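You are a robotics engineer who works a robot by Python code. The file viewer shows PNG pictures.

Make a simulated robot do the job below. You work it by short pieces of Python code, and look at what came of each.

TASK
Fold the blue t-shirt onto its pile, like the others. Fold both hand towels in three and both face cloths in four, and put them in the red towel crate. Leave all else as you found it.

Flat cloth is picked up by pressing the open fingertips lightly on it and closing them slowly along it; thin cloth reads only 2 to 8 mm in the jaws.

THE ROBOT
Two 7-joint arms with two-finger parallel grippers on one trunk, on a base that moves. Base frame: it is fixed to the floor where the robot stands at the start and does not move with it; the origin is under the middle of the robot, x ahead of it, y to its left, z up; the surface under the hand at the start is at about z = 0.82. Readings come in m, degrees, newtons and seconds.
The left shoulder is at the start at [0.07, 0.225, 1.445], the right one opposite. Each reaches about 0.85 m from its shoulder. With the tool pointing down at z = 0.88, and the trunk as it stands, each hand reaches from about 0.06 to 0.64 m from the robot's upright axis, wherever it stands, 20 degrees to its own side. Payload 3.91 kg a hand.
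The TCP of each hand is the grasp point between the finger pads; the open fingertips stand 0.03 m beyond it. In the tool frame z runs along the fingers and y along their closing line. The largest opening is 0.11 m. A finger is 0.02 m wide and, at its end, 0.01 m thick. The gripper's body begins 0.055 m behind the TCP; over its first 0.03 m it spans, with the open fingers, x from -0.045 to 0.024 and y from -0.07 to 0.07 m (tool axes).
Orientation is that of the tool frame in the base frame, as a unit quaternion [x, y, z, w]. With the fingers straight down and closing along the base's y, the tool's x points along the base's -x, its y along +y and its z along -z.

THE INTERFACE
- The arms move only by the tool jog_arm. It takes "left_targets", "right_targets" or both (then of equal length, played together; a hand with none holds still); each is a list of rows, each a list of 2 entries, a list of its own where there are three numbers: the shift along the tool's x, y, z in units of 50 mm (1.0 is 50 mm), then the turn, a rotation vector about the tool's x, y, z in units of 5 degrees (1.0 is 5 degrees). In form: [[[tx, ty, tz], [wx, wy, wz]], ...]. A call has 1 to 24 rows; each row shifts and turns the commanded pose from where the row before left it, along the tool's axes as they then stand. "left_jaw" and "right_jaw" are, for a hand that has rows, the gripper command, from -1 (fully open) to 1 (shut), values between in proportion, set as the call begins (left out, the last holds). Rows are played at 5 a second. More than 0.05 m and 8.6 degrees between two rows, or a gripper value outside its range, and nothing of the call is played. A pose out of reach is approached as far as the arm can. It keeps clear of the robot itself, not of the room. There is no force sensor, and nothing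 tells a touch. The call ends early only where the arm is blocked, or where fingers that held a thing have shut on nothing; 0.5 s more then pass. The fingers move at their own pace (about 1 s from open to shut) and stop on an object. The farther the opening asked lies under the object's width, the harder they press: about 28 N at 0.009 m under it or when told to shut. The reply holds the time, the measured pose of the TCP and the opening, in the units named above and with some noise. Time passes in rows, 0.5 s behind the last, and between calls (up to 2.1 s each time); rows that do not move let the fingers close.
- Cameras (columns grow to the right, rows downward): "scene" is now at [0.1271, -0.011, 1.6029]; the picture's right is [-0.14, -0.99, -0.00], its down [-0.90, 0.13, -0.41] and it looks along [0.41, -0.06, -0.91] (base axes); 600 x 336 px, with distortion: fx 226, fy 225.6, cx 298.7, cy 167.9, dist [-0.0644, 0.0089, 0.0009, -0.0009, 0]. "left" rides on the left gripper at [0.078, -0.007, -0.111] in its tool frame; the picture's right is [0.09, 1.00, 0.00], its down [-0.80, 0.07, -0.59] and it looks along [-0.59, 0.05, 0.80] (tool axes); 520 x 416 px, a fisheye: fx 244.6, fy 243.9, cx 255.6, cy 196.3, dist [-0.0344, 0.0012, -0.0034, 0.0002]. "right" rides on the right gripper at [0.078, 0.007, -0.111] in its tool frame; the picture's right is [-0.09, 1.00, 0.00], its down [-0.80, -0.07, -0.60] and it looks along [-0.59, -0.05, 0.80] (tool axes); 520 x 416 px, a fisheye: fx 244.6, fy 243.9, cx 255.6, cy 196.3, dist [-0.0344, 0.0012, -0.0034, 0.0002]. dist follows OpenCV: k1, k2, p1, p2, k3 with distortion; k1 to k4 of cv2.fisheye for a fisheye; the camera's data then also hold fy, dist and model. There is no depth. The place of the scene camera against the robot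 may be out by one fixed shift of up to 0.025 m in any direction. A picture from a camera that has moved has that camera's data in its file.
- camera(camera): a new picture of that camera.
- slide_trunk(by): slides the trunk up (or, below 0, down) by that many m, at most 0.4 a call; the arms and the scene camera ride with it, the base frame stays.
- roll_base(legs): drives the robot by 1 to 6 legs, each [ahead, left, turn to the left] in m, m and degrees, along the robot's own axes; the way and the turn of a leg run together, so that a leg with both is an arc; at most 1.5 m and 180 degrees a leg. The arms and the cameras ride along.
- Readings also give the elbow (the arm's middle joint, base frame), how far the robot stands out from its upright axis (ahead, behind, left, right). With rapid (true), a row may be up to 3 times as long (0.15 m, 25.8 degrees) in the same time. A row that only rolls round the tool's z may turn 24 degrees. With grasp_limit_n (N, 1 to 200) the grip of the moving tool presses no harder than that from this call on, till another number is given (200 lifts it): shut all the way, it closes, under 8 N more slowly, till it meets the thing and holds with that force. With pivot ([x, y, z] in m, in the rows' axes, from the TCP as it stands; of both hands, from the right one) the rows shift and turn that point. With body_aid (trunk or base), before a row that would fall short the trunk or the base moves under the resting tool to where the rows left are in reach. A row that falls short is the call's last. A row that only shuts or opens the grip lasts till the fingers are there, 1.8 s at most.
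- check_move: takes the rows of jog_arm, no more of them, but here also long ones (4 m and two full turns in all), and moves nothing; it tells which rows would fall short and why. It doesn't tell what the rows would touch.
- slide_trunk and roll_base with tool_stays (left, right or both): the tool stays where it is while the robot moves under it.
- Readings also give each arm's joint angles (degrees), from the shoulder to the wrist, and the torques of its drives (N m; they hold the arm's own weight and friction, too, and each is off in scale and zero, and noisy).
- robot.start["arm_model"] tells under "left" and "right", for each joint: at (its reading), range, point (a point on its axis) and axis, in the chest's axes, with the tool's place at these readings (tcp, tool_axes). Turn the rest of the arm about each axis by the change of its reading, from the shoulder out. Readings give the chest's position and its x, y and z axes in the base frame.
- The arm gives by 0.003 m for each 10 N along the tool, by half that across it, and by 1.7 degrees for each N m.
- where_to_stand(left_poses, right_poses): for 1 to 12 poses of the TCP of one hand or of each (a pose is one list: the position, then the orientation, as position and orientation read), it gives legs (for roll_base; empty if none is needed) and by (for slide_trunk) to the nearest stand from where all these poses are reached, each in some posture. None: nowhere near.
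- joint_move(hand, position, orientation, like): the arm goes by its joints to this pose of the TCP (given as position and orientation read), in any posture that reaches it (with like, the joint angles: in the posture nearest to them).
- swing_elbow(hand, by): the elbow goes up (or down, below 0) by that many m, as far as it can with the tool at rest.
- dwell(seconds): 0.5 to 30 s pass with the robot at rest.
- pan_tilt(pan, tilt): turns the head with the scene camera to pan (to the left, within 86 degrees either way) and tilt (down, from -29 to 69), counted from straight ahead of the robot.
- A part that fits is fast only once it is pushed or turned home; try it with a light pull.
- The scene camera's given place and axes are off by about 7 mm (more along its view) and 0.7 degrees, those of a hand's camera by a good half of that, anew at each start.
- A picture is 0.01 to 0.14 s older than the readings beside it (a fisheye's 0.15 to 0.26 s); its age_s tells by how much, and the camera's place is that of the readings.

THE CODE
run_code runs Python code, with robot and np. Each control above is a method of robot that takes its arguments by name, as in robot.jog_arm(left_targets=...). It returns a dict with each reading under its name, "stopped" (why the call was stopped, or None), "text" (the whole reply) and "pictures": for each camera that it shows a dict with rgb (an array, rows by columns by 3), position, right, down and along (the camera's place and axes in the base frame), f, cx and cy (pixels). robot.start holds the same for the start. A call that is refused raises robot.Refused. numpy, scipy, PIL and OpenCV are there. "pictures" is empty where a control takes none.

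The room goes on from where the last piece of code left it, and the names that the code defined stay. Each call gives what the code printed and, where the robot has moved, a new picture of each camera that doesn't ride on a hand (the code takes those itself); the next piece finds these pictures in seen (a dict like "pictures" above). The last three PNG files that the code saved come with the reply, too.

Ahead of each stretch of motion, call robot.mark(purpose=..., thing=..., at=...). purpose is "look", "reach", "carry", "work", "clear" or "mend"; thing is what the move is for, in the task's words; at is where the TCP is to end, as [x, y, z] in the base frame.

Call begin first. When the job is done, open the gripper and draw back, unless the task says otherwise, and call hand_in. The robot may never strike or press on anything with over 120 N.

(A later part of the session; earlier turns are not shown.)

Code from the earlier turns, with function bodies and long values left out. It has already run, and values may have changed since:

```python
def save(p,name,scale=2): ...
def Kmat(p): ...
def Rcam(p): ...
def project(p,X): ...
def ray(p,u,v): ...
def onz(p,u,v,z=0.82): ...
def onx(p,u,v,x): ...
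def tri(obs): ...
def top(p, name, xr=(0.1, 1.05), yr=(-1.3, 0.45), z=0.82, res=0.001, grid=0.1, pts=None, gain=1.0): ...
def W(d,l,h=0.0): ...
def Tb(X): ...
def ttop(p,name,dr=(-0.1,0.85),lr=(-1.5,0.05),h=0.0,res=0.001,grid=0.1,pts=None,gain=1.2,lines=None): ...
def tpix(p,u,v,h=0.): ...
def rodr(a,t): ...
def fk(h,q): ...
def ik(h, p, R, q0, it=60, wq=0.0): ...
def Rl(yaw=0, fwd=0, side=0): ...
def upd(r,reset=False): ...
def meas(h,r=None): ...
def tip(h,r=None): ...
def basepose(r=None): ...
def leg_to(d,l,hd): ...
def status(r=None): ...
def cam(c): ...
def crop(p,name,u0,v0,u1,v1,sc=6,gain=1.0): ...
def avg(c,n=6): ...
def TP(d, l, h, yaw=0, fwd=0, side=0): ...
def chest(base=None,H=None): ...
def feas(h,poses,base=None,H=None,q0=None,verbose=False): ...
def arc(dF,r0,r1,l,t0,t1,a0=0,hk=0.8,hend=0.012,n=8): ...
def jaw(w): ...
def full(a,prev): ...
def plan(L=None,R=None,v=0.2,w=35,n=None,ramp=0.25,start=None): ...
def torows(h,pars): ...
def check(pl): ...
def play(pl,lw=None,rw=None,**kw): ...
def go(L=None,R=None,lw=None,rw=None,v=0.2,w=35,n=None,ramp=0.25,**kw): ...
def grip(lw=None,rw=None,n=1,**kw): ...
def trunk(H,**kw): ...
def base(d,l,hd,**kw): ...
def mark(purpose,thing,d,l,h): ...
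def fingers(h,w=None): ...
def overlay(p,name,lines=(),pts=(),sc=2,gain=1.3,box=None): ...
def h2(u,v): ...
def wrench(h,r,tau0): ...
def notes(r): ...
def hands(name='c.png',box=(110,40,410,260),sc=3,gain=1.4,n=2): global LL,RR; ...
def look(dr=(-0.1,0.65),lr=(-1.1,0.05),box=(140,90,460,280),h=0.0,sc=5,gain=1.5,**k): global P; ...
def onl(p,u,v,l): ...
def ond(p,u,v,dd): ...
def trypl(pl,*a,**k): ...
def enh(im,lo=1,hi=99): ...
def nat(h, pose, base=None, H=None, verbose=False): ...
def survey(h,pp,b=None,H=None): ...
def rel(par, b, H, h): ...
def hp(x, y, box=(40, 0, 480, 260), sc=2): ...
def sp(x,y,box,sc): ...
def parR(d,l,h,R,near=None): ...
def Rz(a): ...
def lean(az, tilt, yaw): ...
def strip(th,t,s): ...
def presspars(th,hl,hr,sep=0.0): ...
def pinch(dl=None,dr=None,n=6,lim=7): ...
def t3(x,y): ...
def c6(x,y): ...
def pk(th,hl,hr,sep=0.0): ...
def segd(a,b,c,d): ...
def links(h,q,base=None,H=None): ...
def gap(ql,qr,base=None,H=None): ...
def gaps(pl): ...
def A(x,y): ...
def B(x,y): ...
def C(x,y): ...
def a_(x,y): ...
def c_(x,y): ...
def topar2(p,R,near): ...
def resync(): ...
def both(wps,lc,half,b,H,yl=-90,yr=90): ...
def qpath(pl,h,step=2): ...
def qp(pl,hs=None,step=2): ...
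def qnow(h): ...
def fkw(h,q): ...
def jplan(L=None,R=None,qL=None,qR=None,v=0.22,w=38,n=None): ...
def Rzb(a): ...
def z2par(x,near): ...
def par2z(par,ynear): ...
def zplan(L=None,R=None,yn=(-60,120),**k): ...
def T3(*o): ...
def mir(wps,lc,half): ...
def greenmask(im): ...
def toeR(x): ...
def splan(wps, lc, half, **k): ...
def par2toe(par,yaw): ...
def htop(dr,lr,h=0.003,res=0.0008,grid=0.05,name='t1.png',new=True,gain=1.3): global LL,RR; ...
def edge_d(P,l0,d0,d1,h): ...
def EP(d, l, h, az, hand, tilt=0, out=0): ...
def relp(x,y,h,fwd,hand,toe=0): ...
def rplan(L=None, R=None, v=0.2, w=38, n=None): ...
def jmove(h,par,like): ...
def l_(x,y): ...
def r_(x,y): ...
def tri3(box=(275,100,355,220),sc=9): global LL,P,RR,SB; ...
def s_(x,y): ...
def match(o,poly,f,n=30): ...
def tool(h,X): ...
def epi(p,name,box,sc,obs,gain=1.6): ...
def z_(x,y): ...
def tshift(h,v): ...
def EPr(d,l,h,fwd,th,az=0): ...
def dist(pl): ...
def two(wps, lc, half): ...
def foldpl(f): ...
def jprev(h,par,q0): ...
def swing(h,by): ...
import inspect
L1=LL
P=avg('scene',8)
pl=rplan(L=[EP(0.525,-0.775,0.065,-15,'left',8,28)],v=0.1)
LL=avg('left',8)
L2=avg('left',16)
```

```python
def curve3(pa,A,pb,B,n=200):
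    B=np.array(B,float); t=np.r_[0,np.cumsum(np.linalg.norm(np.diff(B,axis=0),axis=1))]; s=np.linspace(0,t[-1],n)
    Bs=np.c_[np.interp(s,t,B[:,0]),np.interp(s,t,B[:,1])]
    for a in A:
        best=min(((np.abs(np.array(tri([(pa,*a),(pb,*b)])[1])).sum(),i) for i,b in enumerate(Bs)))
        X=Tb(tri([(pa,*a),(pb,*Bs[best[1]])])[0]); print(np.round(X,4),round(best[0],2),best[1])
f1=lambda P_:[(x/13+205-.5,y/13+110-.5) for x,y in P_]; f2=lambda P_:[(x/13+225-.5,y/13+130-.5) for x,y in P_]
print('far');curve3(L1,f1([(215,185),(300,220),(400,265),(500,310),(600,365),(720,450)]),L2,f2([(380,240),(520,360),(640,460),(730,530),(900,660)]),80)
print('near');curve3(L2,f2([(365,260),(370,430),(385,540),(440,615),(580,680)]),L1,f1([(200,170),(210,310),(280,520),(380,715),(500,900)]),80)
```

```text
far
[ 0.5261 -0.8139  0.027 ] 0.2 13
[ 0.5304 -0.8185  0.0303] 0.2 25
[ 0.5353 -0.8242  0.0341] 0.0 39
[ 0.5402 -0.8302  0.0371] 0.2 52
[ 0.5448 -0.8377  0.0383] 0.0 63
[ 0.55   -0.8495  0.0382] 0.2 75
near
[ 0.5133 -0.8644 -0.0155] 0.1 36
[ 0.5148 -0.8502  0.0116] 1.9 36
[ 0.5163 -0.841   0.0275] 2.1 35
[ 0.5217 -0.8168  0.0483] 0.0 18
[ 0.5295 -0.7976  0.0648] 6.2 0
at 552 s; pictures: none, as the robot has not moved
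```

```python
G=EP(0.530,-0.826,0.018,8,'left',-12,42)
A=EP(0.528,-0.79,0.04,8,'left',-8,42)
q0=np.array([60,50,-80,50,-60,20,0.])
for b in ((-0.125,-1.117,-12.5),(-0.125,-0.95,-13),(-0.125,-0.85,-13),(-0.125,-0.85,-25),(-0.125,-0.75,-25),(-0.11,-0.85,-20)):
  for H in (1.305,1.25,1.2):
    e,Q=feas('left',[TP(*x) for x in (A,A,G,G)],base=b,H=H,q0=q0); print(b,H,e[[1,3]].round(3),Q[-1].round())
```

```text
(-0.125, -1.117, -12.5) 1.305 [ 5.013 11.031] [  60.   34. -126.    7.    0.   82.   70.]
(-0.125, -1.117, -12.5) 1.25 [0. 0.] [  71.   36. -129.   13.  -26.   84.   49.]
(-0.125, -1.117, -12.5) 1.2 [0. 0.] [  81.   40. -131.   22.  -45.   82.   35.]
(-0.125, -0.95, -13) 1.305 [0. 0.] [  68.   25. -108.   18.  -48.   61.   36.]
(-0.125, -0.95, -13) 1.25 [0. 0.] [ 72.  31. -92.  25. -68.  47.  22.]
(-0.125, -0.95, -13) 1.2 [0. 0.] [ 73.  37. -79.  33. -77.  35.  21.]
(-0.125, -0.85, -13) 1.305 [0. 0.] [ 67.  18. -99.  19. -51.  49.  37.]
(-0.125, -0.85, -13) 1.25 [0. 0.] [ 69.  25. -79.  30. -67.  32.  28.]
(-0.125, -0.85, -13) 1.2 [0. 0.] [ 70.  31. -72.  41. -71.  26.  32.]
(-0.125, -0.85, -25) 1.305 [0. 0.] [ 54.  44. -68.  43. -59.  29.  30.]
(-0.125, -0.85, -25) 1.25 [0. 0.] [ 56.  51. -65.  56. -62.  26.  37.]
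(-0.125, -0.85, -25) 1.2 [0. 0.] [ 59.  56. -64.  63. -65.  25.  42.]
(-0.125, -0.75, -25) 1.305 [0. 0.] [ 57.  33. -68.  39. -57.  23.  35.]
(-0.125, -0.75, -25) 1.25 [0. 0.] [ 58.  40. -65.  52. -60.  19.  42.]
(-0.125, -0.75, -25) 1.2 [0. 0.] [ 61.  44. -64.  60. -63.  18.  47.]
(-0.11, -0.85, -20) 1.305 [0. 0.] [ 56.  38. -70.  42. -60.  27.  30.]
(-0.11, -0.85, -20) 1.25 [0. 0.] [ 58.  45. -67.  54. -63.  24.  36.]
(-0.11, -0.85, -20) 1.2 [0. 0.] [ 61.  49. -65.  62. -66.  23.  41.]
at 552 s; pictures: none, as the robot has not moved
```

```python
base(-0.125,-0.85,-22,tool_stays='left')
status()
pl=rplan(L=[EP(0.527,-0.792,0.042,8,'left',-9,42)],v=0.08,w=30)
qp(pl)
trypl(pl,0.036)
status()
LL=avg('left',8); L3=LL; crop(LL,'t1.png',170,90,350,230,sc=7,gain=2.0)
```

```text
t 557.6 base [ -0.128  -0.851 -22.8  ] H 1.3049 head [0.0, 62.0]
left tip [ 0.5263 -0.7822  0.0644] err mm [0. 0. 0.] w 0.0347 q [54.6, 52.7, -60.6, 63.5, -68.2, 8.2, 7.7] elbow [ 0.27 -0.52  0.38] tau [17.6, 5.59, 6.96, 2.9, 0.47, 0.39, 0.01]
right tip [ 0.2493 -1.2874  0.1917] err mm [0. 0. 0.] w 0.0496 q [-1.4, 50.0, 9.2, 116.7, -68.0, -18.9, -26.7] elbow [-0.22 -1.3   0.29] tau [7.92, 8.46, 6.23, 4.26, 1.29, 0.27, -0.06]
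left maxerr 0.0002
  q3 [-60 -58 -55 -52] -52
  q4 [61 57 53 51] 51
  q5 [-68 -68 -67 -66] -66
  q6 [10 13 17 19] 19
  q7 [ 9 14 20 25] 24
check 7 rows: every row is in reach
t 559.4 base [ -0.128  -0.851 -22.8  ] H 1.3049 head [0.0, 62.0]
left tip [ 0.5275 -0.7913  0.0416] err mm [ 0.4  0.8 -0.4] w 0.0347 q [46.5, 48.8, -51.7, 52.4, -65.8, 19.4, 25.0] elbow [ 0.26 -0.53  0.35] tau [16.95, 7.3, 6.49, 4.2, 0.44, 0.7, 0.13]
right tip [ 0.2494 -1.2874  0.1916] err mm [ 0.1  0.  -0.1] w 0.0496 q [-1.4, 50.0, 9.2, 116.7, -68.0, -18.9, -26.7] elbow [-0.22 -1.3   0.29] tau [8.31, 8.38, 6.32, 4.09, 1.26, 0.3, -0.06]
at 559 s; pictures: scene, t1.png
```

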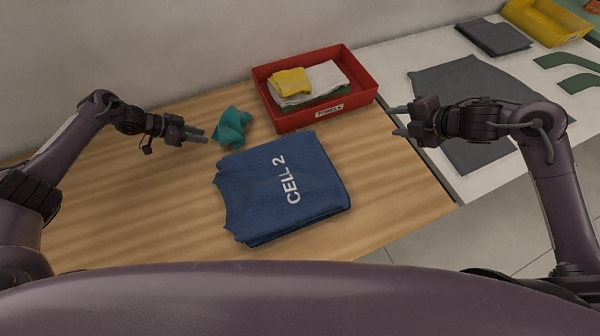

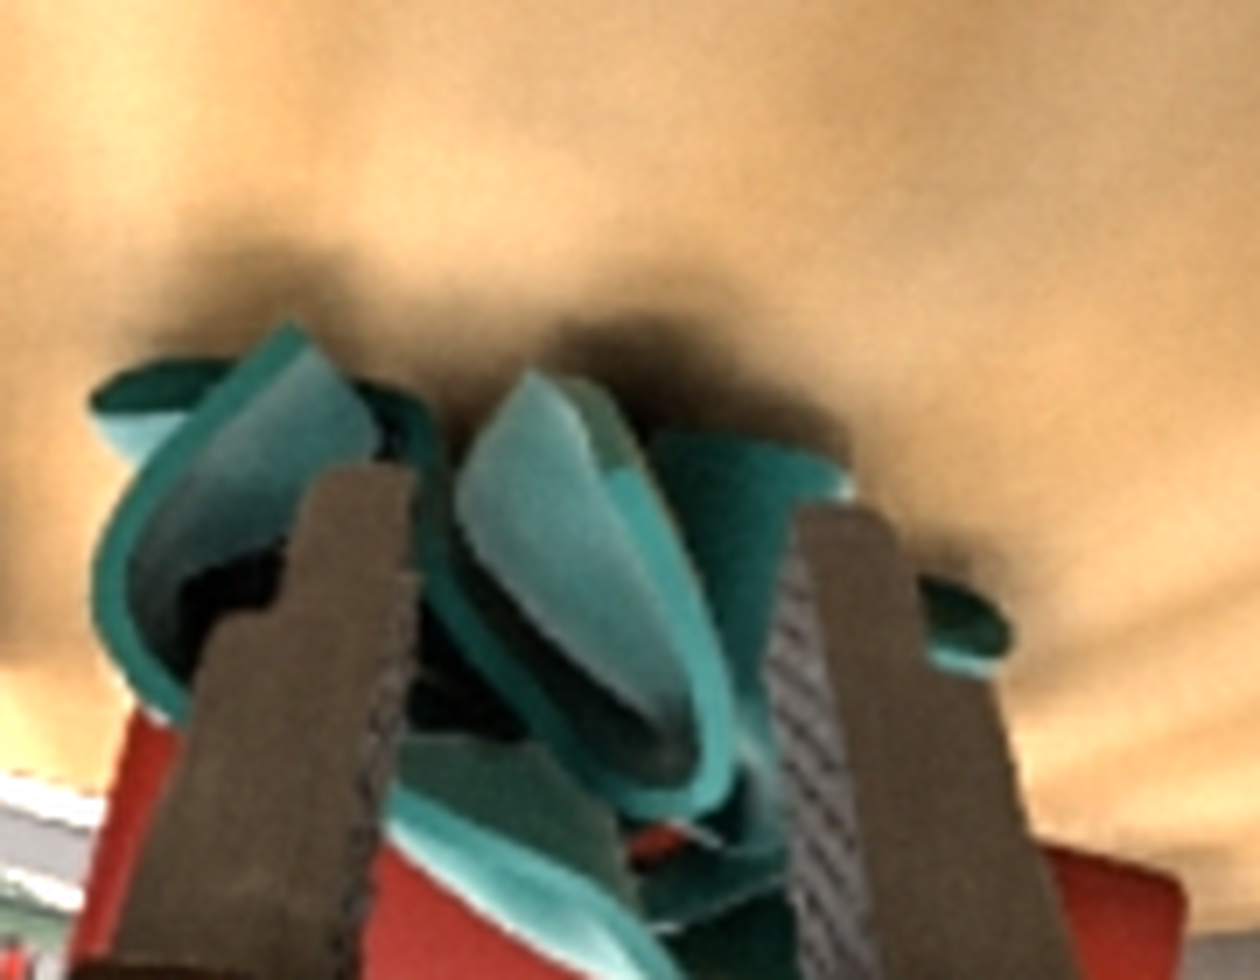

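```python
print('tip',T3((L1,221.8,121.4),(L2,259.9,150.7),(L3,256.9,156.6)))
print('low',T3((L2,255.5,148),(L3,248,143)))
print('tube',T3((L1,253,120.3),(L2,293,144),(L3,290,158)))
print('C',T3((L1,197.5,149.3),(L3,211,135.5)))
print('far');curve3(L3,[(x/7+169.5,y/7+89.5) for x,y in [(625,520),(660,590),(690,660),(698,740)]],L1,f1([(215,185),(300,220),(400,265),(500,310),(600,365),(720,450),(775,510),(750,640)]),80)
```

```text
tip (array([ 0.5283, -0.8113,  0.0268]), [[-0.2, -0.8], [2.3, 0.5], [-2.6, -1.0]])
low (array([ 0.5219, -0.8227,  0.0135]), [[0.3, -0.3], [-0.4, 0.2]])
tube (array([ 0.5587, -0.8335,  0.0106]), [[0.9, -1.9], [1.7, 1.1], [-3.5, -1.5]])
C (array([ 0.4901, -0.8321,  0.0113]), [[0.5, -0.3], [-0.7, -0.1]])
far
[ 0.5353 -0.8275  0.0265] 0.2 20
[ 0.5431 -0.8386  0.0301] 0.0 38
[ 0.5522 -0.8588  0.0322] 1.4 64
[ 0.5528 -0.8518  0.0445] 4.8 65
at 559 s; pictures: none, as the robot has not moved
```

```python
mark('reach','teal face cloth',0.530,-0.81,0.01)
pl=rplan(L=[EP(0.529,-0.812,0.028,10,'left',-12,45),EP(0.5305,-0.828,0.0185,10,'left',-13,46)],v=0.05,w=30)
trypl(pl)
status()
LL=avg('left',4); crop(LL,'t1.png',170,90,350,230,sc=7,gain=2.0)
```

```text
check 6 rows: every row is in reach
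t 561.4 base [ -0.128  -0.851 -22.8  ] H 1.3049 head [0.0, 62.0]
left tip [ 0.5311 -0.8276  0.019 ] err mm [0.7 0.4 0.5] w 0.0347 q [48.9, 40.6, -54.2, 40.3, -64.6, 24.0, 24.0] elbow [ 0.27 -0.57  0.34] tau [18.08, 6.18, 5.06, 4.04, 0.24, 0.65, 0.03]
right tip [ 0.2491 -1.2873  0.1917] err mm [-0.2  0.1  0. ] w 0.0496 q [-1.4, 50.0, 9.2, 116.8, -68.0, -18.9, -26.7] elbow [-0.22 -1.3   0.29] tau [8.6, 8.34, 6.07, 3.96, 1.26, 0.24, -0.03]
at 561 s; pictures: scene, t1.png
```

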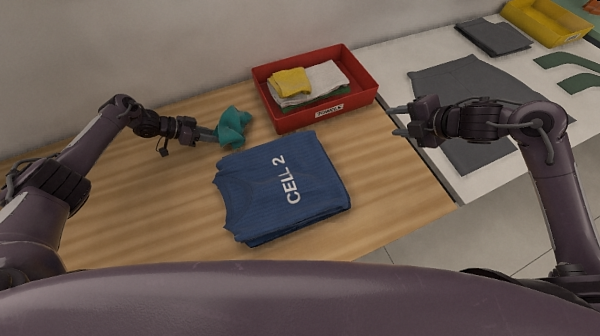

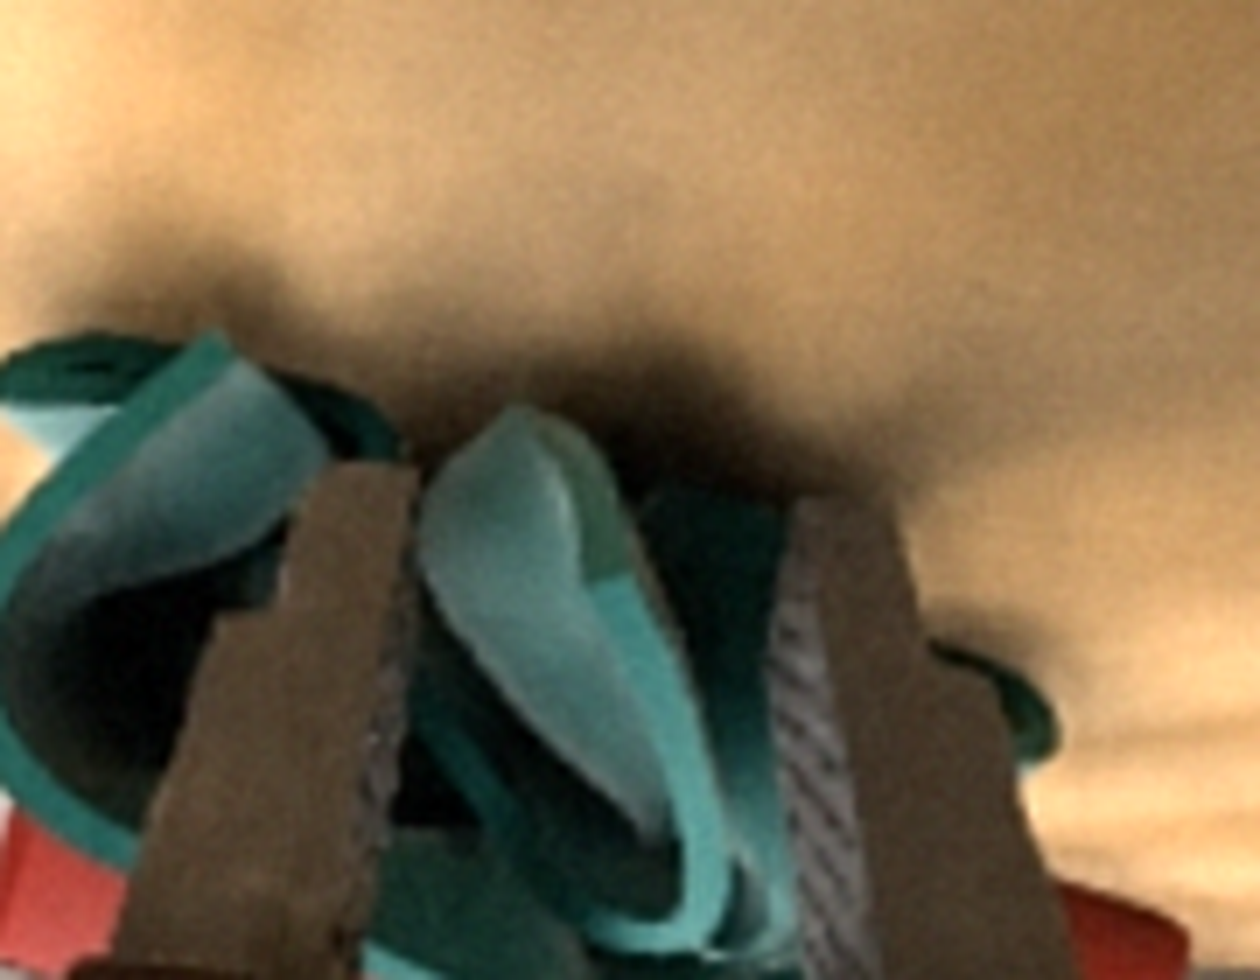

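```python
grip(0,None,grasp_limit_n=15)
grip(0,None,grasp_limit_n=30)
status()
LL=avg('left',4); crop(LL,'t1.png',170,90,350,230,sc=7,gain=2.0)
```

```text
t 564.7 base [ -0.128  -0.851 -22.8  ] H 1.3049 head [0.0, 62.0]
left tip [ 0.5316 -0.8275  0.0185] err mm [ 1.3  0.5 -0. ] w 0.0029 q [49.2, 40.4, -54.5, 39.7, -64.7, 24.3, 23.7] elbow [ 0.27 -0.58  0.34] tau [17.8, 6.12, 5.18, 3.73, 0.27, 0.67, 0.05]
right tip [ 0.2491 -1.2873  0.1918] err mm [-0.2  0.1  0.1] w 0.0496 q [-1.4, 50.0, 9.2, 116.8, -68.0, -18.9, -26.7] elbow [-0.22 -1.3   0.29] tau [8.37, 8.36, 6.02, 3.97, 1.26, 0.28, -0.03]
at 565 s; pictures: scene, t1.png
```

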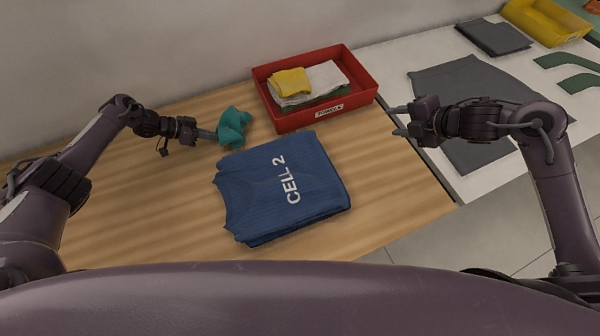

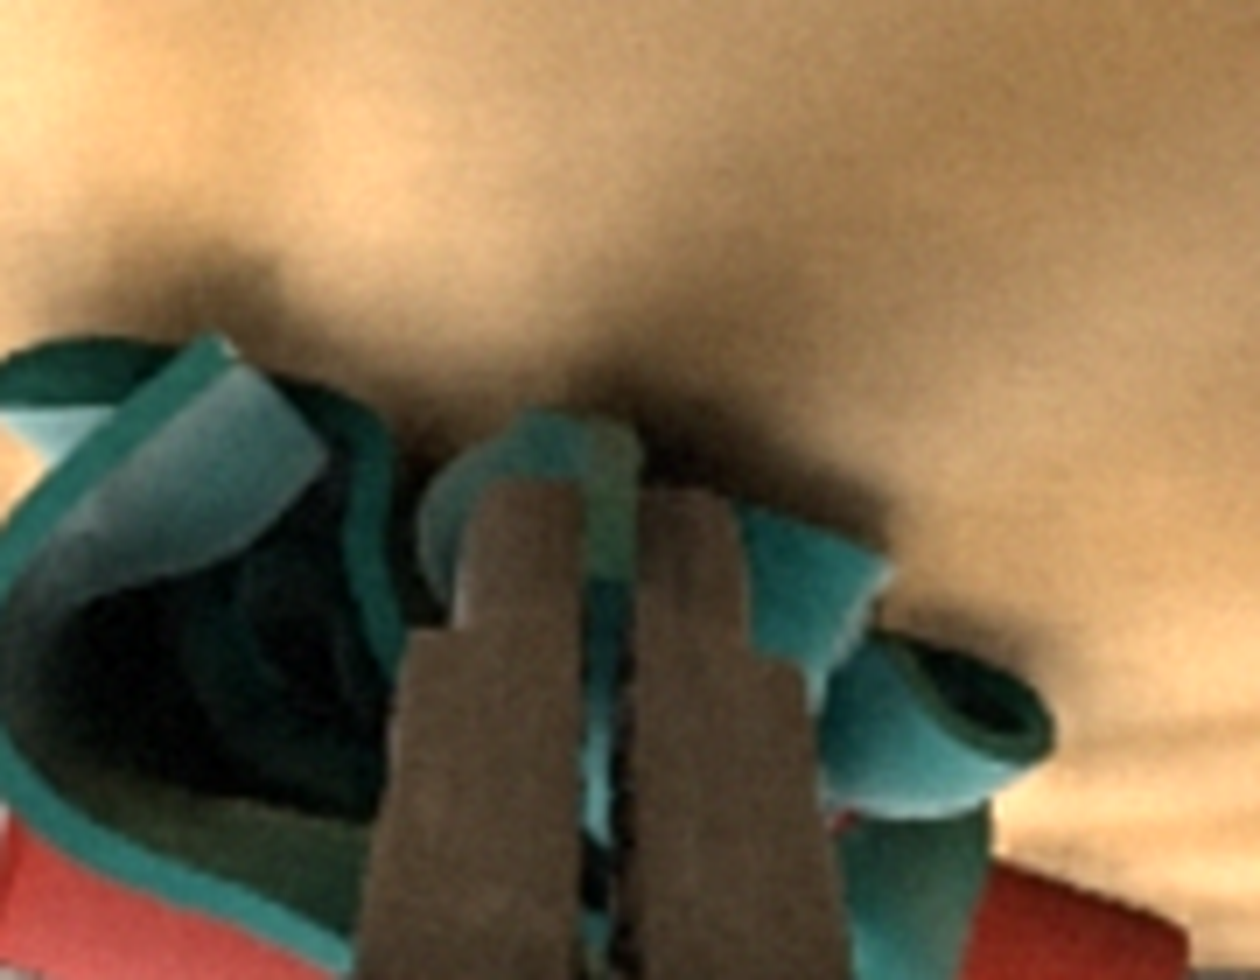

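```python
pl=rplan(L=[EP(0.528,-0.795,0.07,8,'left',-5,38),EP(0.50,-0.73,0.19,3,'left',15,22),EP(0.43,-0.65,0.31,-3,'left',35,12),EP(0.34,-0.58,0.385,-5,'left',48,8)],v=0.17)
qp(pl,step=3); check(pl)
e,Q=feas('left',[TP(*x) for x in pl['left']],verbose=True)
x=EP(0.34,-0.58,0.525,-5,'left',48,8)
print(feas('left',[TP(*x)]*3,base=(-0.215,-0.59,0),H=1.445,q0=Q[-1]))
```

```text
left maxerr 25.7353
  q3 [-52 -49 -45 -43 -49 -79] -68
  q4 [ 49  74  98 119 136 142] 141
  q5 [-64 -66 -68 -63 -52 -82] -81
  q6 [19  7 -3 -4 -1  2] 11
  q7 [27 34 41 46 46 33] 24
check 18 rows: left hand would fall short: row 16, 17, 18 (row 16: joint 4, 5 at its end (1 is at the shoulder); short by 0.007 m and 1.0 degrees; the last pose is in reach with the trunk moved by -0.1 m; with body_aid the robot looks for a place from which the rows are in reach)
[ 0.53  -0.817  0.036] 0.0 [ 48.  45. -52.  49. -64.  19.  27.] [ 0.27 -0.55  0.34]
[ 0.529 -0.804  0.055] 0.0 [ 47.  49. -51.  57. -65.  15.  29.] [ 0.26 -0.53  0.35]
[ 0.527 -0.791  0.076] 0.0 [ 47.  54. -50.  65. -66.  11.  31.] [ 0.25 -0.51  0.36]
[ 0.524 -0.778  0.099] 0.0 [ 46.  59. -49.  74. -66.   7.  34.] [ 0.25 -0.49  0.38]
[ 0.519 -0.765  0.125] 0.0 [ 45.  63. -47.  82. -66.   4.  37.] [ 0.24 -0.47  0.39]
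[ 0.512 -0.752  0.151] 0.0 [ 46.  68. -46.  90. -67.   0.  39.] [ 0.23 -0.46  0.41]
[ 0.504 -0.738  0.177] 0.0 [ 46.  73. -45.  98. -68.  -3.  41.] [ 0.22 -0.44  0.42]
[ 0.495 -0.723  0.202] 0.0 [ 46.  78. -44. 105. -68.  -4.  43.] [ 0.2  -0.43  0.44]
[ 0.484 -0.707  0.228] 0.0 [ 46.  85. -43. 112. -66.  -4.  45.] [ 0.18 -0.41  0.47]
[ 0.471 -0.691  0.253] 0.0 [ 47.  93. -43. 119. -63.  -4.  46.] [ 0.15 -0.4   0.5 ]
[ 0.455 -0.675  0.276] 0.0 [ 49. 101. -44. 125. -59.  -3.  47.] [ 0.12 -0.39  0.52]
[ 0.44  -0.659  0.298] 0.0 [ 52. 109. -46. 131. -56.  -2.  47.] [ 0.09 -0.38  0.55]
[ 0.424 -0.644  0.317] 0.0 [ 56. 117. -49. 136. -52.  -1.  46.] [ 0.05 -0.38  0.57]
[ 0.407 -0.63   0.335] 0.0 [ 60. 125. -52. 140. -49.   1.  44.] [ 0.01 -0.38  0.57]
[ 0.39  -0.616  0.35 ] 0.1 [114. 120. -81. 142. -79.  -3.  37.] [ 0.02 -0.37  0.43]
[ 0.372 -0.603  0.364] 10.5 [117. 124. -79. 142. -82.   2.  33.] [ 0.01 -0.38  0.42]
[ 0.356 -0.591  0.375] 19.2 [115. 128. -73. 142. -82.   7.  29.] [-0.02 -0.38  0.42]
[ 0.34  -0.58   0.385] 25.7 [115. 133. -69. 142. -82.  12.  25.] [-0.04 -0.39  0.41]
(array([5.81019337e-03, 2.29199688e-07, 9.96430141e-12]), array([[106.17523052,  29.51498382, -85.5672766 , 112.60596692,
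        -76.98425136, -26.89941544,  72.45579117],
       [106.17575914,  29.51318075, -85.56775886, 112.60525608,
        -76.98586218, -26.90009204,  72.45807574],
       [106.17575917,  29.51318069, -85.56775888, 112.60525606,
        -76.98586226, -26.90009205,  72.45807584]]))
at 565 s; pictures: scene
```

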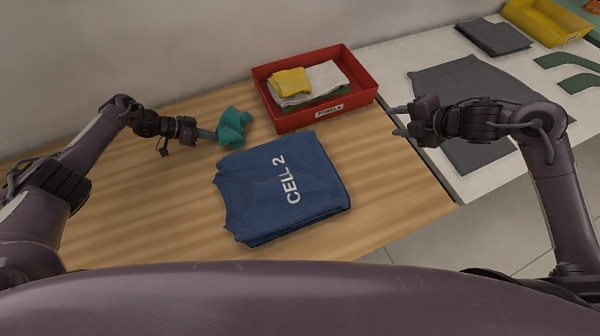

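```python
mark('carry','teal face cloth',0.44,-0.665,0.43)
pl=rplan(L=[EP(0.528,-0.795,0.07,8,'left',-5,38),EP(0.50,-0.73,0.19,3,'left',13,22),EP(0.44,-0.665,0.29,-2,'left',27,12)],v=0.17)
qp(pl,step=3)
if trypl(pl):
    trunk(1.445)
    status()
    P=avg('scene',2); crop(P,'s.png',60,40,330,260,sc=4,gain=1.5)
    LL=avg('left',2); crop(LL,'t1.png',0,0,520,416,sc=2,gain=1.5)
```

```text
left maxerr 0.0014
  q3 [-52 -49 -45 -42] -42
  q4 [ 49  75  98 117] 126
  q5 [-64 -66 -71 -70] -67
  q6 [19  7 -3 -3] -1
  q7 [27 35 42 47] 48
check 12 rows: every row is in reach
t 570.1 base [ -0.128  -0.851 -22.8  ] H 1.4454 head [0.0, 62.0]
left tip [ 0.4396 -0.6645  0.4291] err mm [0. 0. 0.] w 0.0029 q [50.2, 102.0, -41.2, 127.0, -66.4, -0.6, 48.7] elbow [ 0.12 -0.39  0.67] tau [7.55, 6.56, 8.01, -1.73, 0.89, -0.14, 0.05]
right tip [ 0.25   -1.287   0.3311] err mm [0. 0. 0.] w 0.0496 q [-1.1, 49.8, 8.8, 116.3, -67.9, -19.1, -27.0] elbow [-0.22 -1.3   0.43] tau [9.09, 8.89, 6.56, 4.35, 1.15, 0.3, 0.0]
at 571 s; pictures: scene, s.png, t1.png
```

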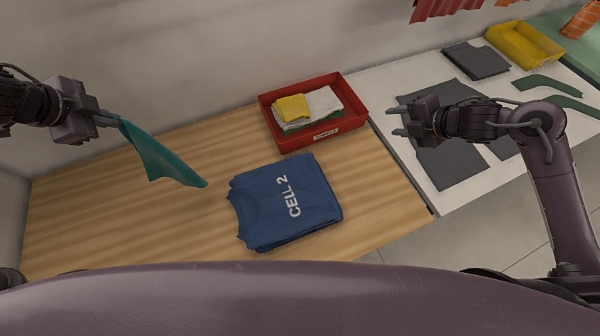

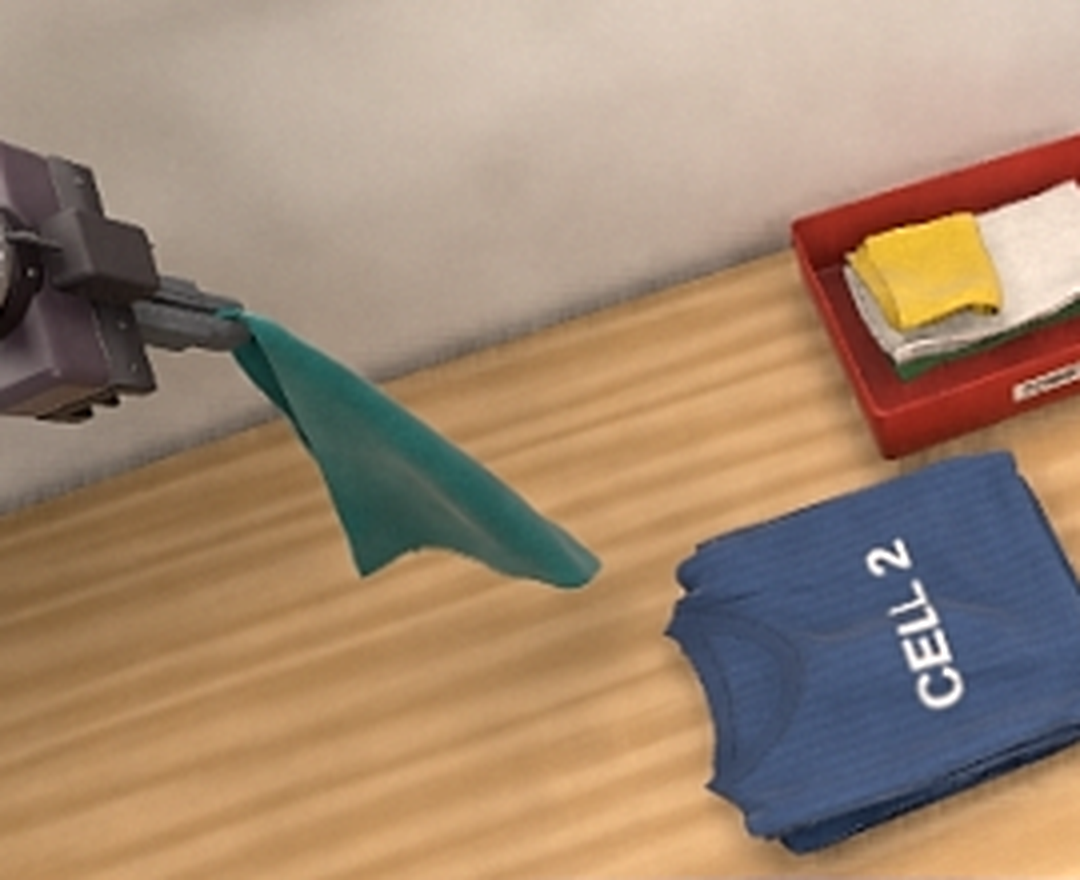

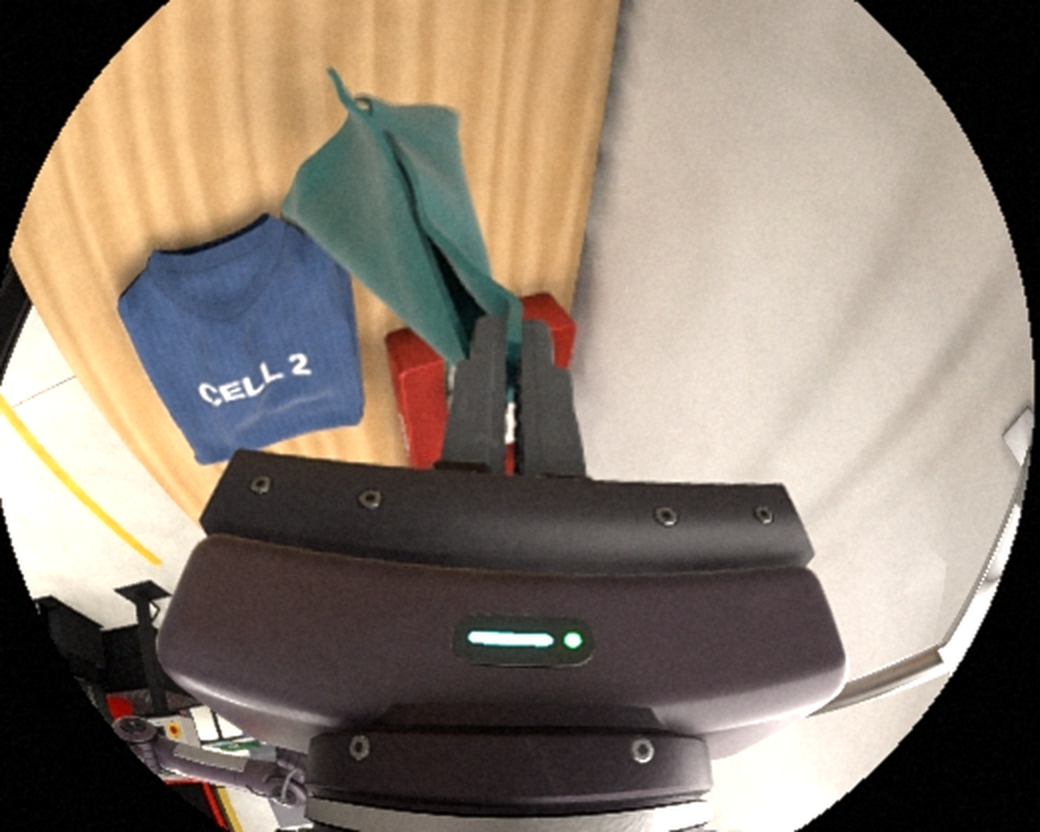

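```python
base(-0.215,-0.59,0,tool_stays='left')
status()
tri3(box=(290,50,400,190),sc=7)
```

```text
t 579.5 base [-0.211 -0.594  0.1  ] H 1.4452 head [0.0, 62.0]
left tip [ 0.4379 -0.6687  0.4295] err mm [0. 0. 0.] w 0.0029 q [90.1, 4.7, -75.9, 62.8, -76.1, -21.1, 47.6] elbow [ 0.16 -0.36  0.63] tau [21.45, -0.22, 7.55, 1.67, 0.87, -0.37, 0.04]
right tip [ 0.3014 -0.851   0.3313] err mm [0. 0. 0.] w 0.0496 q [-1.5, 49.9, 9.3, 117.0, -68.0, -19.1, -26.6] elbow [-0.13 -1.05  0.43] tau [7.96, 8.25, 6.27, 4.15, 1.25, 0.15, 0.0]
at 581 s; pictures: scene, s.png
```

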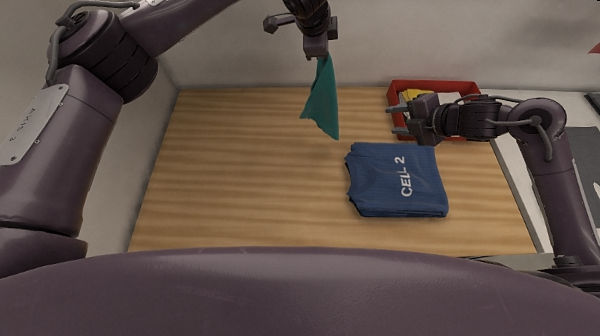

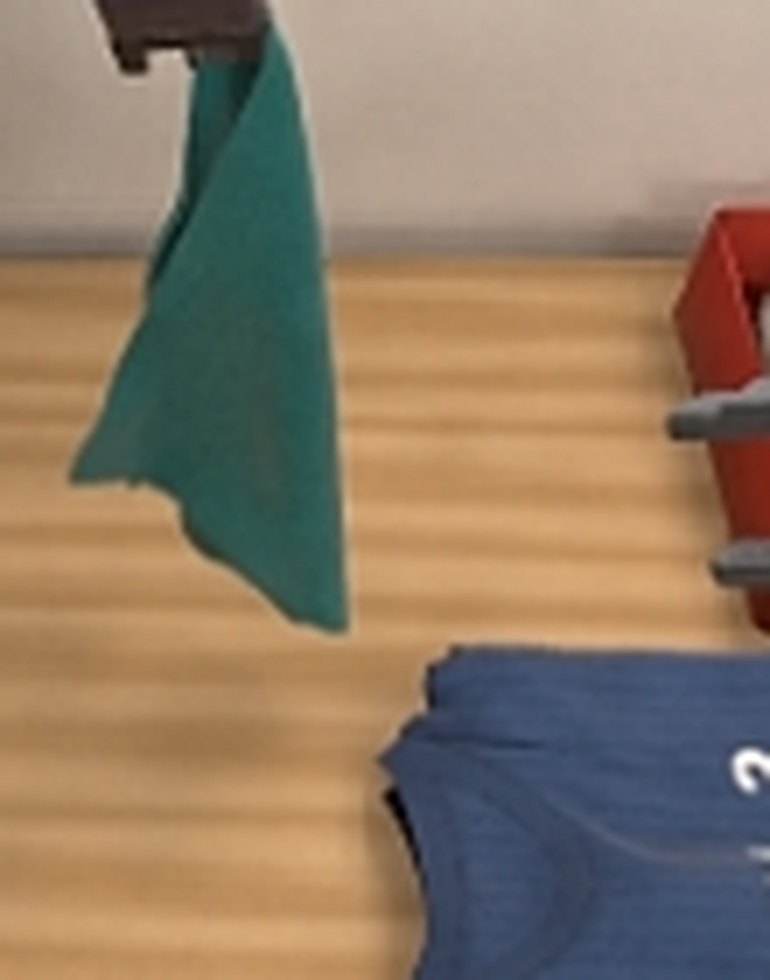

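View /workdir/runs/start0/c.png

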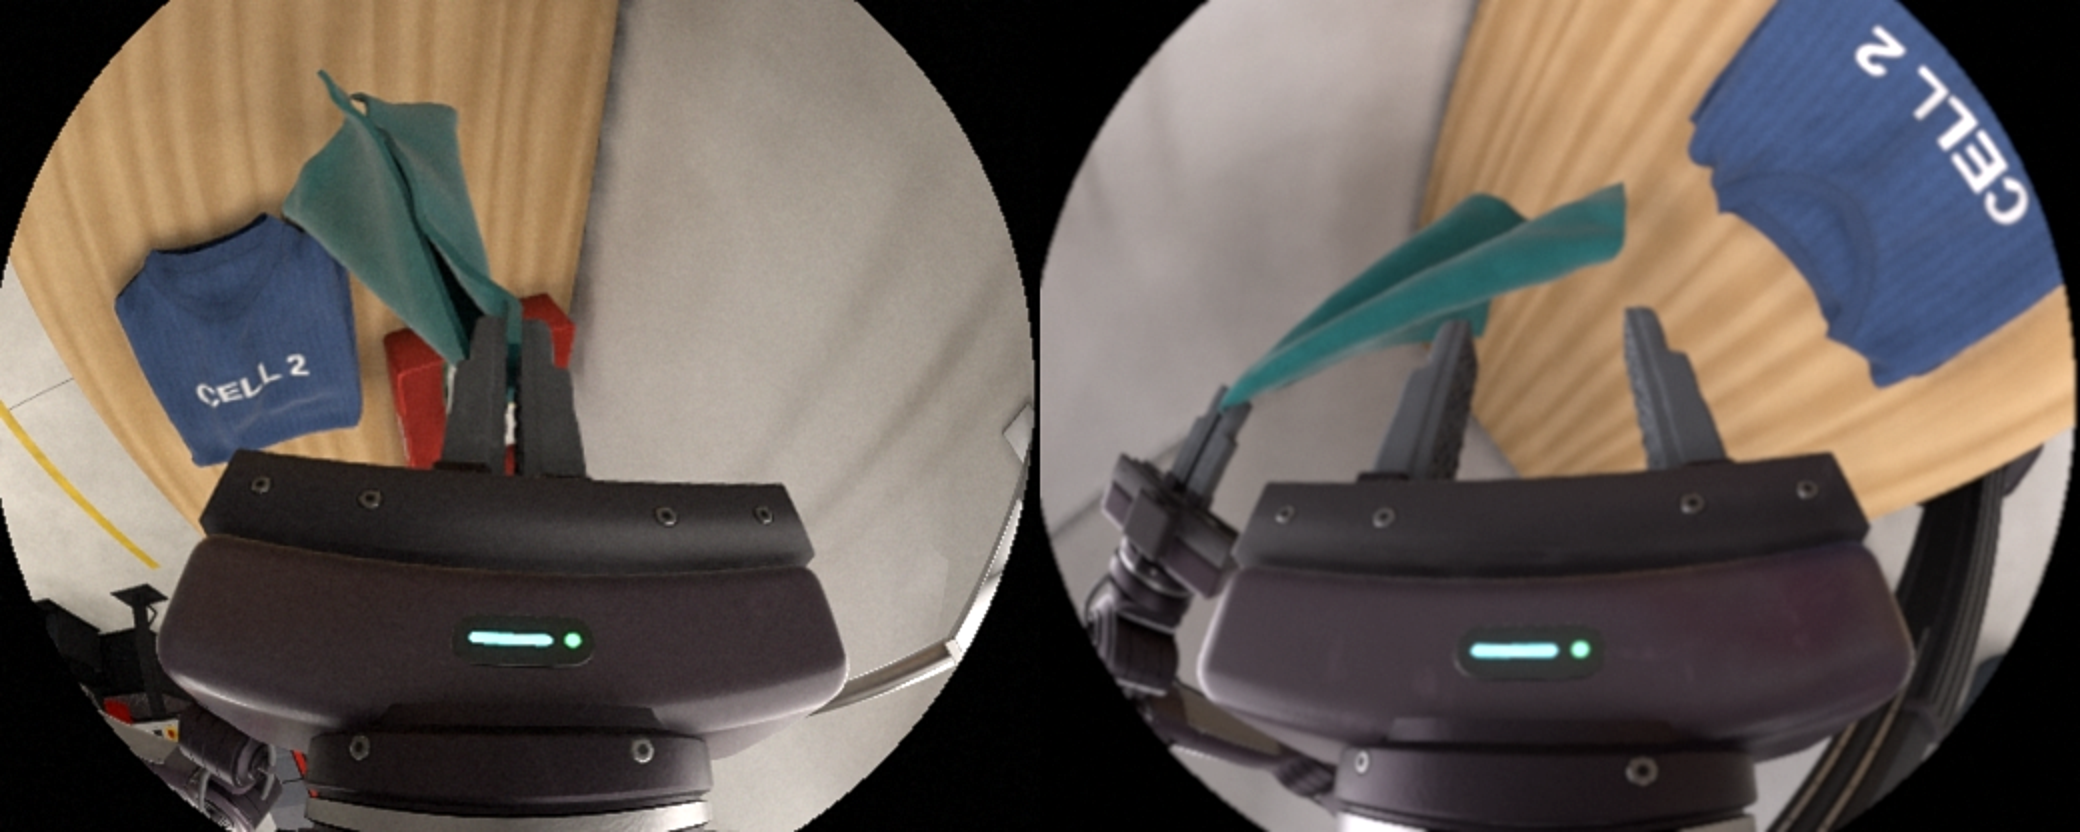

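```python
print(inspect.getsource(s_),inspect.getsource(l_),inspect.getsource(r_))
print('near',T3(l_(320,72),s_(72,478)))
print('far',T3(l_(360,94),s_(135,486)))
print('bottom',T3(l_(283,208),r_(1622,185),s_(345,630)))
print('farfold',T3(l_(455,108),r_(1485,196)))
for az in (-20,-40,-60,-80):
    x=EP(0.30,-0.60,0.30,az,'right',0,62)
    pl=rplan(R=[x],v=0.2); e,Q=feas('right',[TP(*a) for a in pl['right']]); print(az,e.max().round(3),Q[-1].round())
```

```text
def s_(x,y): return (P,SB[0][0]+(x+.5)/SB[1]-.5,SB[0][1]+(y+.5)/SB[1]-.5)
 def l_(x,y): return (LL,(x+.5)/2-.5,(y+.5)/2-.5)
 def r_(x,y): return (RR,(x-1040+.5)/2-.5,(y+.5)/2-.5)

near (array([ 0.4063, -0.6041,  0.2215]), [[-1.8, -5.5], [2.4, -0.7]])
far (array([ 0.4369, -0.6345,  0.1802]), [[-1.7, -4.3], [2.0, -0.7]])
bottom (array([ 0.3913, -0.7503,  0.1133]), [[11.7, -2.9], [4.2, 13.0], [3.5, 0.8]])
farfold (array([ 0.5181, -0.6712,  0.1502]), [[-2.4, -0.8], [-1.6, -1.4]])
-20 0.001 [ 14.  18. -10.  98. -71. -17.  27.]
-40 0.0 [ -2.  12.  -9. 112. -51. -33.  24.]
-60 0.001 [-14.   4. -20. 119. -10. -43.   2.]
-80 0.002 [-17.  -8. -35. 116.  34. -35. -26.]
at 581 s; pictures: none, as the robot has not moved
```

```python
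Lw=[EP(0.39,-0.58,0.475,50,'left',27,12),EP(0.35,-0.52,0.50,100,'left',27,12)]
Rw=[EP(0.24,-0.76,0.335,-20,'right',18,38),EP(0.215,-0.62,0.325,-58,'right',0,62)]
pl=rplan(L=Lw,R=Rw,v=0.15,w=36)
qp(pl,step=3); gaps(pl); check(pl)
e,Q=feas('right',[TP(*x) for x in pl['right'][::4]],verbose=True)
```

```text
left maxerr 0.0011
  q3 [ -76  -86 -103 -116 -128 -139] -142
  q4 [64 70 74 73 70 65] 63
  q5 [-78 -82 -82 -82 -82 -82] -81
  q6 [-23 -19  -4  12  28  44] 48
  q7 [ 53  78 105 127 142 152] 154
right maxerr 0.0025
  q3 [  9   8   5   4   1 -14] -20
  q4 [117 121 125 130 136 137] 135
  q5 [-70 -75 -80 -76 -57 -21] -10
  q6 [-20 -21 -22 -27 -39 -43] -42
  q7 [-21   0  25  42  36  11] 3
gap [0.168 0.166 0.162 0.159 0.157 0.164 0.174 0.189 0.203] q [ 133.  -20. -143.   64.  -82.   48.  154.] [-29.  12. -20. 136. -10. -42.   3.]
check 17 rows: left hand would fall short: row 16, 17 (row 16: the arm would meet the robot's body; short by 0.004 m and 4.0 degrees; no clear posture reaches the last pose from here; it does with the base 0.1 m ahead and 0.0 to the left; it does with the tool turned by [-15.0, 2.0, -3.0] degrees about the base axes; with body_aid the robot looks for a place from which the rows are in reach)
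[ 0.295 -0.846  0.332] 0.0 [ -1.  49.   9. 117. -70. -20. -21.] [-0.12 -1.05  0.43]
[ 0.264 -0.81   0.335] 0.0 [  1.  47.   7. 123. -76. -21.   9.] [-0.12 -1.04  0.42]
[ 0.239 -0.756  0.335] 0.0 [  3.  42.   3. 127. -80. -24.  40.] [-0.11 -1.02  0.41]
[ 0.222 -0.687  0.331] 0.0 [-15.  28.   0. 136. -55. -38.  37.] [-0.19 -0.96  0.36]
[ 0.215 -0.62   0.325] 0.0 [-28.  16. -22. 136.  -8. -42.   5.] [-0.26 -0.89  0.36]
at 582 s; pictures: scene
```

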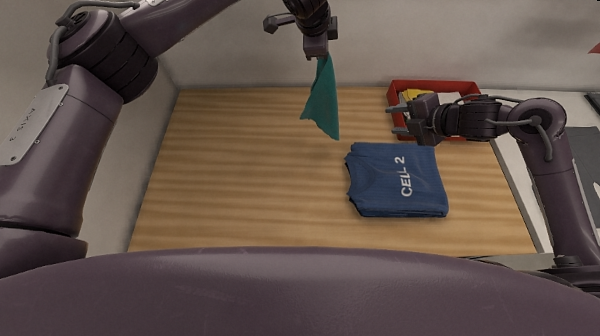

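```python
Lw=[EP(0.41,-0.59,0.445,38,'left',25,12),EP(0.385,-0.52,0.455,80,'left',21,12)]
Rw=[EP(0.25,-0.75,0.31,-24,'right',16,38),EP(0.245,-0.585,0.28,-66,'right',0,60)]
pl=rplan(L=Lw,R=Rw,v=0.15,w=36)
qp(pl,step=3); gaps(pl); check(pl)
e,Q=feas('right',[TP(*x) for x in pl['right'][::4]],verbose=True)
e,Q=feas('left',[TP(*x) for x in pl['left'][::4]],verbose=True)
```

```text
left maxerr 0.0008
  q3 [ -76  -77  -91 -102 -113 -120] -122
  q4 [63 66 70 72 71 70] 69
  q5 [-77 -82 -82 -82 -82 -82] -81
  q6 [-22 -25 -15  -5   6  16] 18
  q7 [ 51  66  87 107 125 138] 141
right maxerr 0.0031
  q3 [  9   8   4   0 -10 -33] -38
  q4 [117 121 123 125 130 126] 122
  q5 [-69 -73 -77 -74 -40  10] 20
  q6 [-20 -22 -26 -33 -46 -44] -40
  q7 [-22  -2  22  40  26  -2] -7
gap [0.169 0.168 0.165 0.161 0.157 0.159 0.164 0.175 0.189] q [ 121.   -2. -122.   70.  -82.   19.  141.] [-18.  12. -39. 123.  20. -41.  -7.]
check 17 rows: every row is in reach
[ 0.295 -0.847  0.33 ] 0.0 [ -1.  49.   9. 117. -69. -20. -22.] [-0.12 -1.05  0.43]
[ 0.268 -0.813  0.323] 0.0 [ -1.  46.   7. 122. -74. -23.   6.] [-0.12 -1.04  0.42]
[ 0.25  -0.754  0.311] 0.0 [  4.  39.  -0. 123. -79. -29.  38.] [-0.11 -1.01  0.39]
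[ 0.246 -0.672  0.295] 0.0 [-13.  27. -11. 130. -39. -45.  28.] [-0.18 -0.95  0.36]
[ 0.245 -0.585  0.28 ] 0.0 [-18.  11. -38. 123.  20. -40.  -8.] [-0.22 -0.87  0.34]
[ 0.436 -0.663  0.431] 0.0 [ 90.   4. -76.  63. -77. -22.  51.] [ 0.16 -0.37  0.63]
[ 0.425 -0.631  0.438] 0.0 [ 95.   6. -82.  67. -82. -22.  73.] [ 0.16 -0.36  0.65]
[ 0.411 -0.592  0.445] 0.0 [107.   5. -99.  72. -82.  -9. 100.] [ 0.15 -0.36  0.71]
[ 0.397 -0.553  0.451] 0.0 [ 117.    1. -113.   71.  -82.    6.  125.] [ 0.13 -0.38  0.75]
[ 0.385 -0.52   0.455] 0.0 [ 121.   -2. -122.   70.  -82.   19.  141.] [ 0.12 -0.4   0.77]
at 582 s; pictures: scene
```

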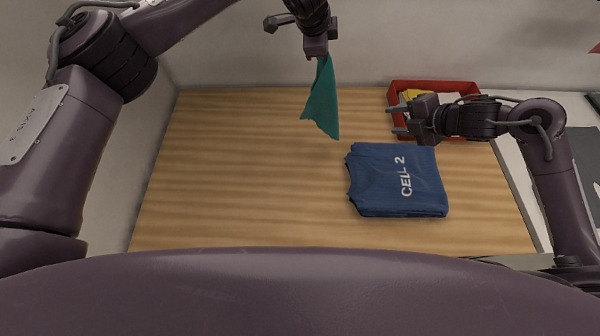

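```python
mark('reach','teal face cloth',0.31,-0.545,0.22)
play(pl,None,0.045)
status()
tri3(box=(220,40,340,200),sc=6)
```

```text
t 586.9 base [-0.211 -0.595  0.1  ] H 1.4443 head [0.0, 62.0]
left tip [ 0.3855 -0.5174  0.4545] err mm [ 0.5  2.6 -0.5] w 0.0029 q [123.6, -2.5, -125.0, 71.2, -79.5, 21.7, 142.8] elbow [ 0.11 -0.4   0.78] tau [19.42, 3.53, 4.21, -5.72, -0.14, -0.39, 0.07]
right tip [ 0.245  -0.5851  0.2792] err mm [ 0.1 -0.2 -0.7] w 0.0445 q [-14.0, 17.2, -42.5, 123.3, 22.7, -41.5, -2.4] elbow [-0.2  -0.89  0.34] tau [3.48, -1.3, 0.94, 7.7, -0.13, 0.9, 0.03]
at 588 s; pictures: scene, s.png
```

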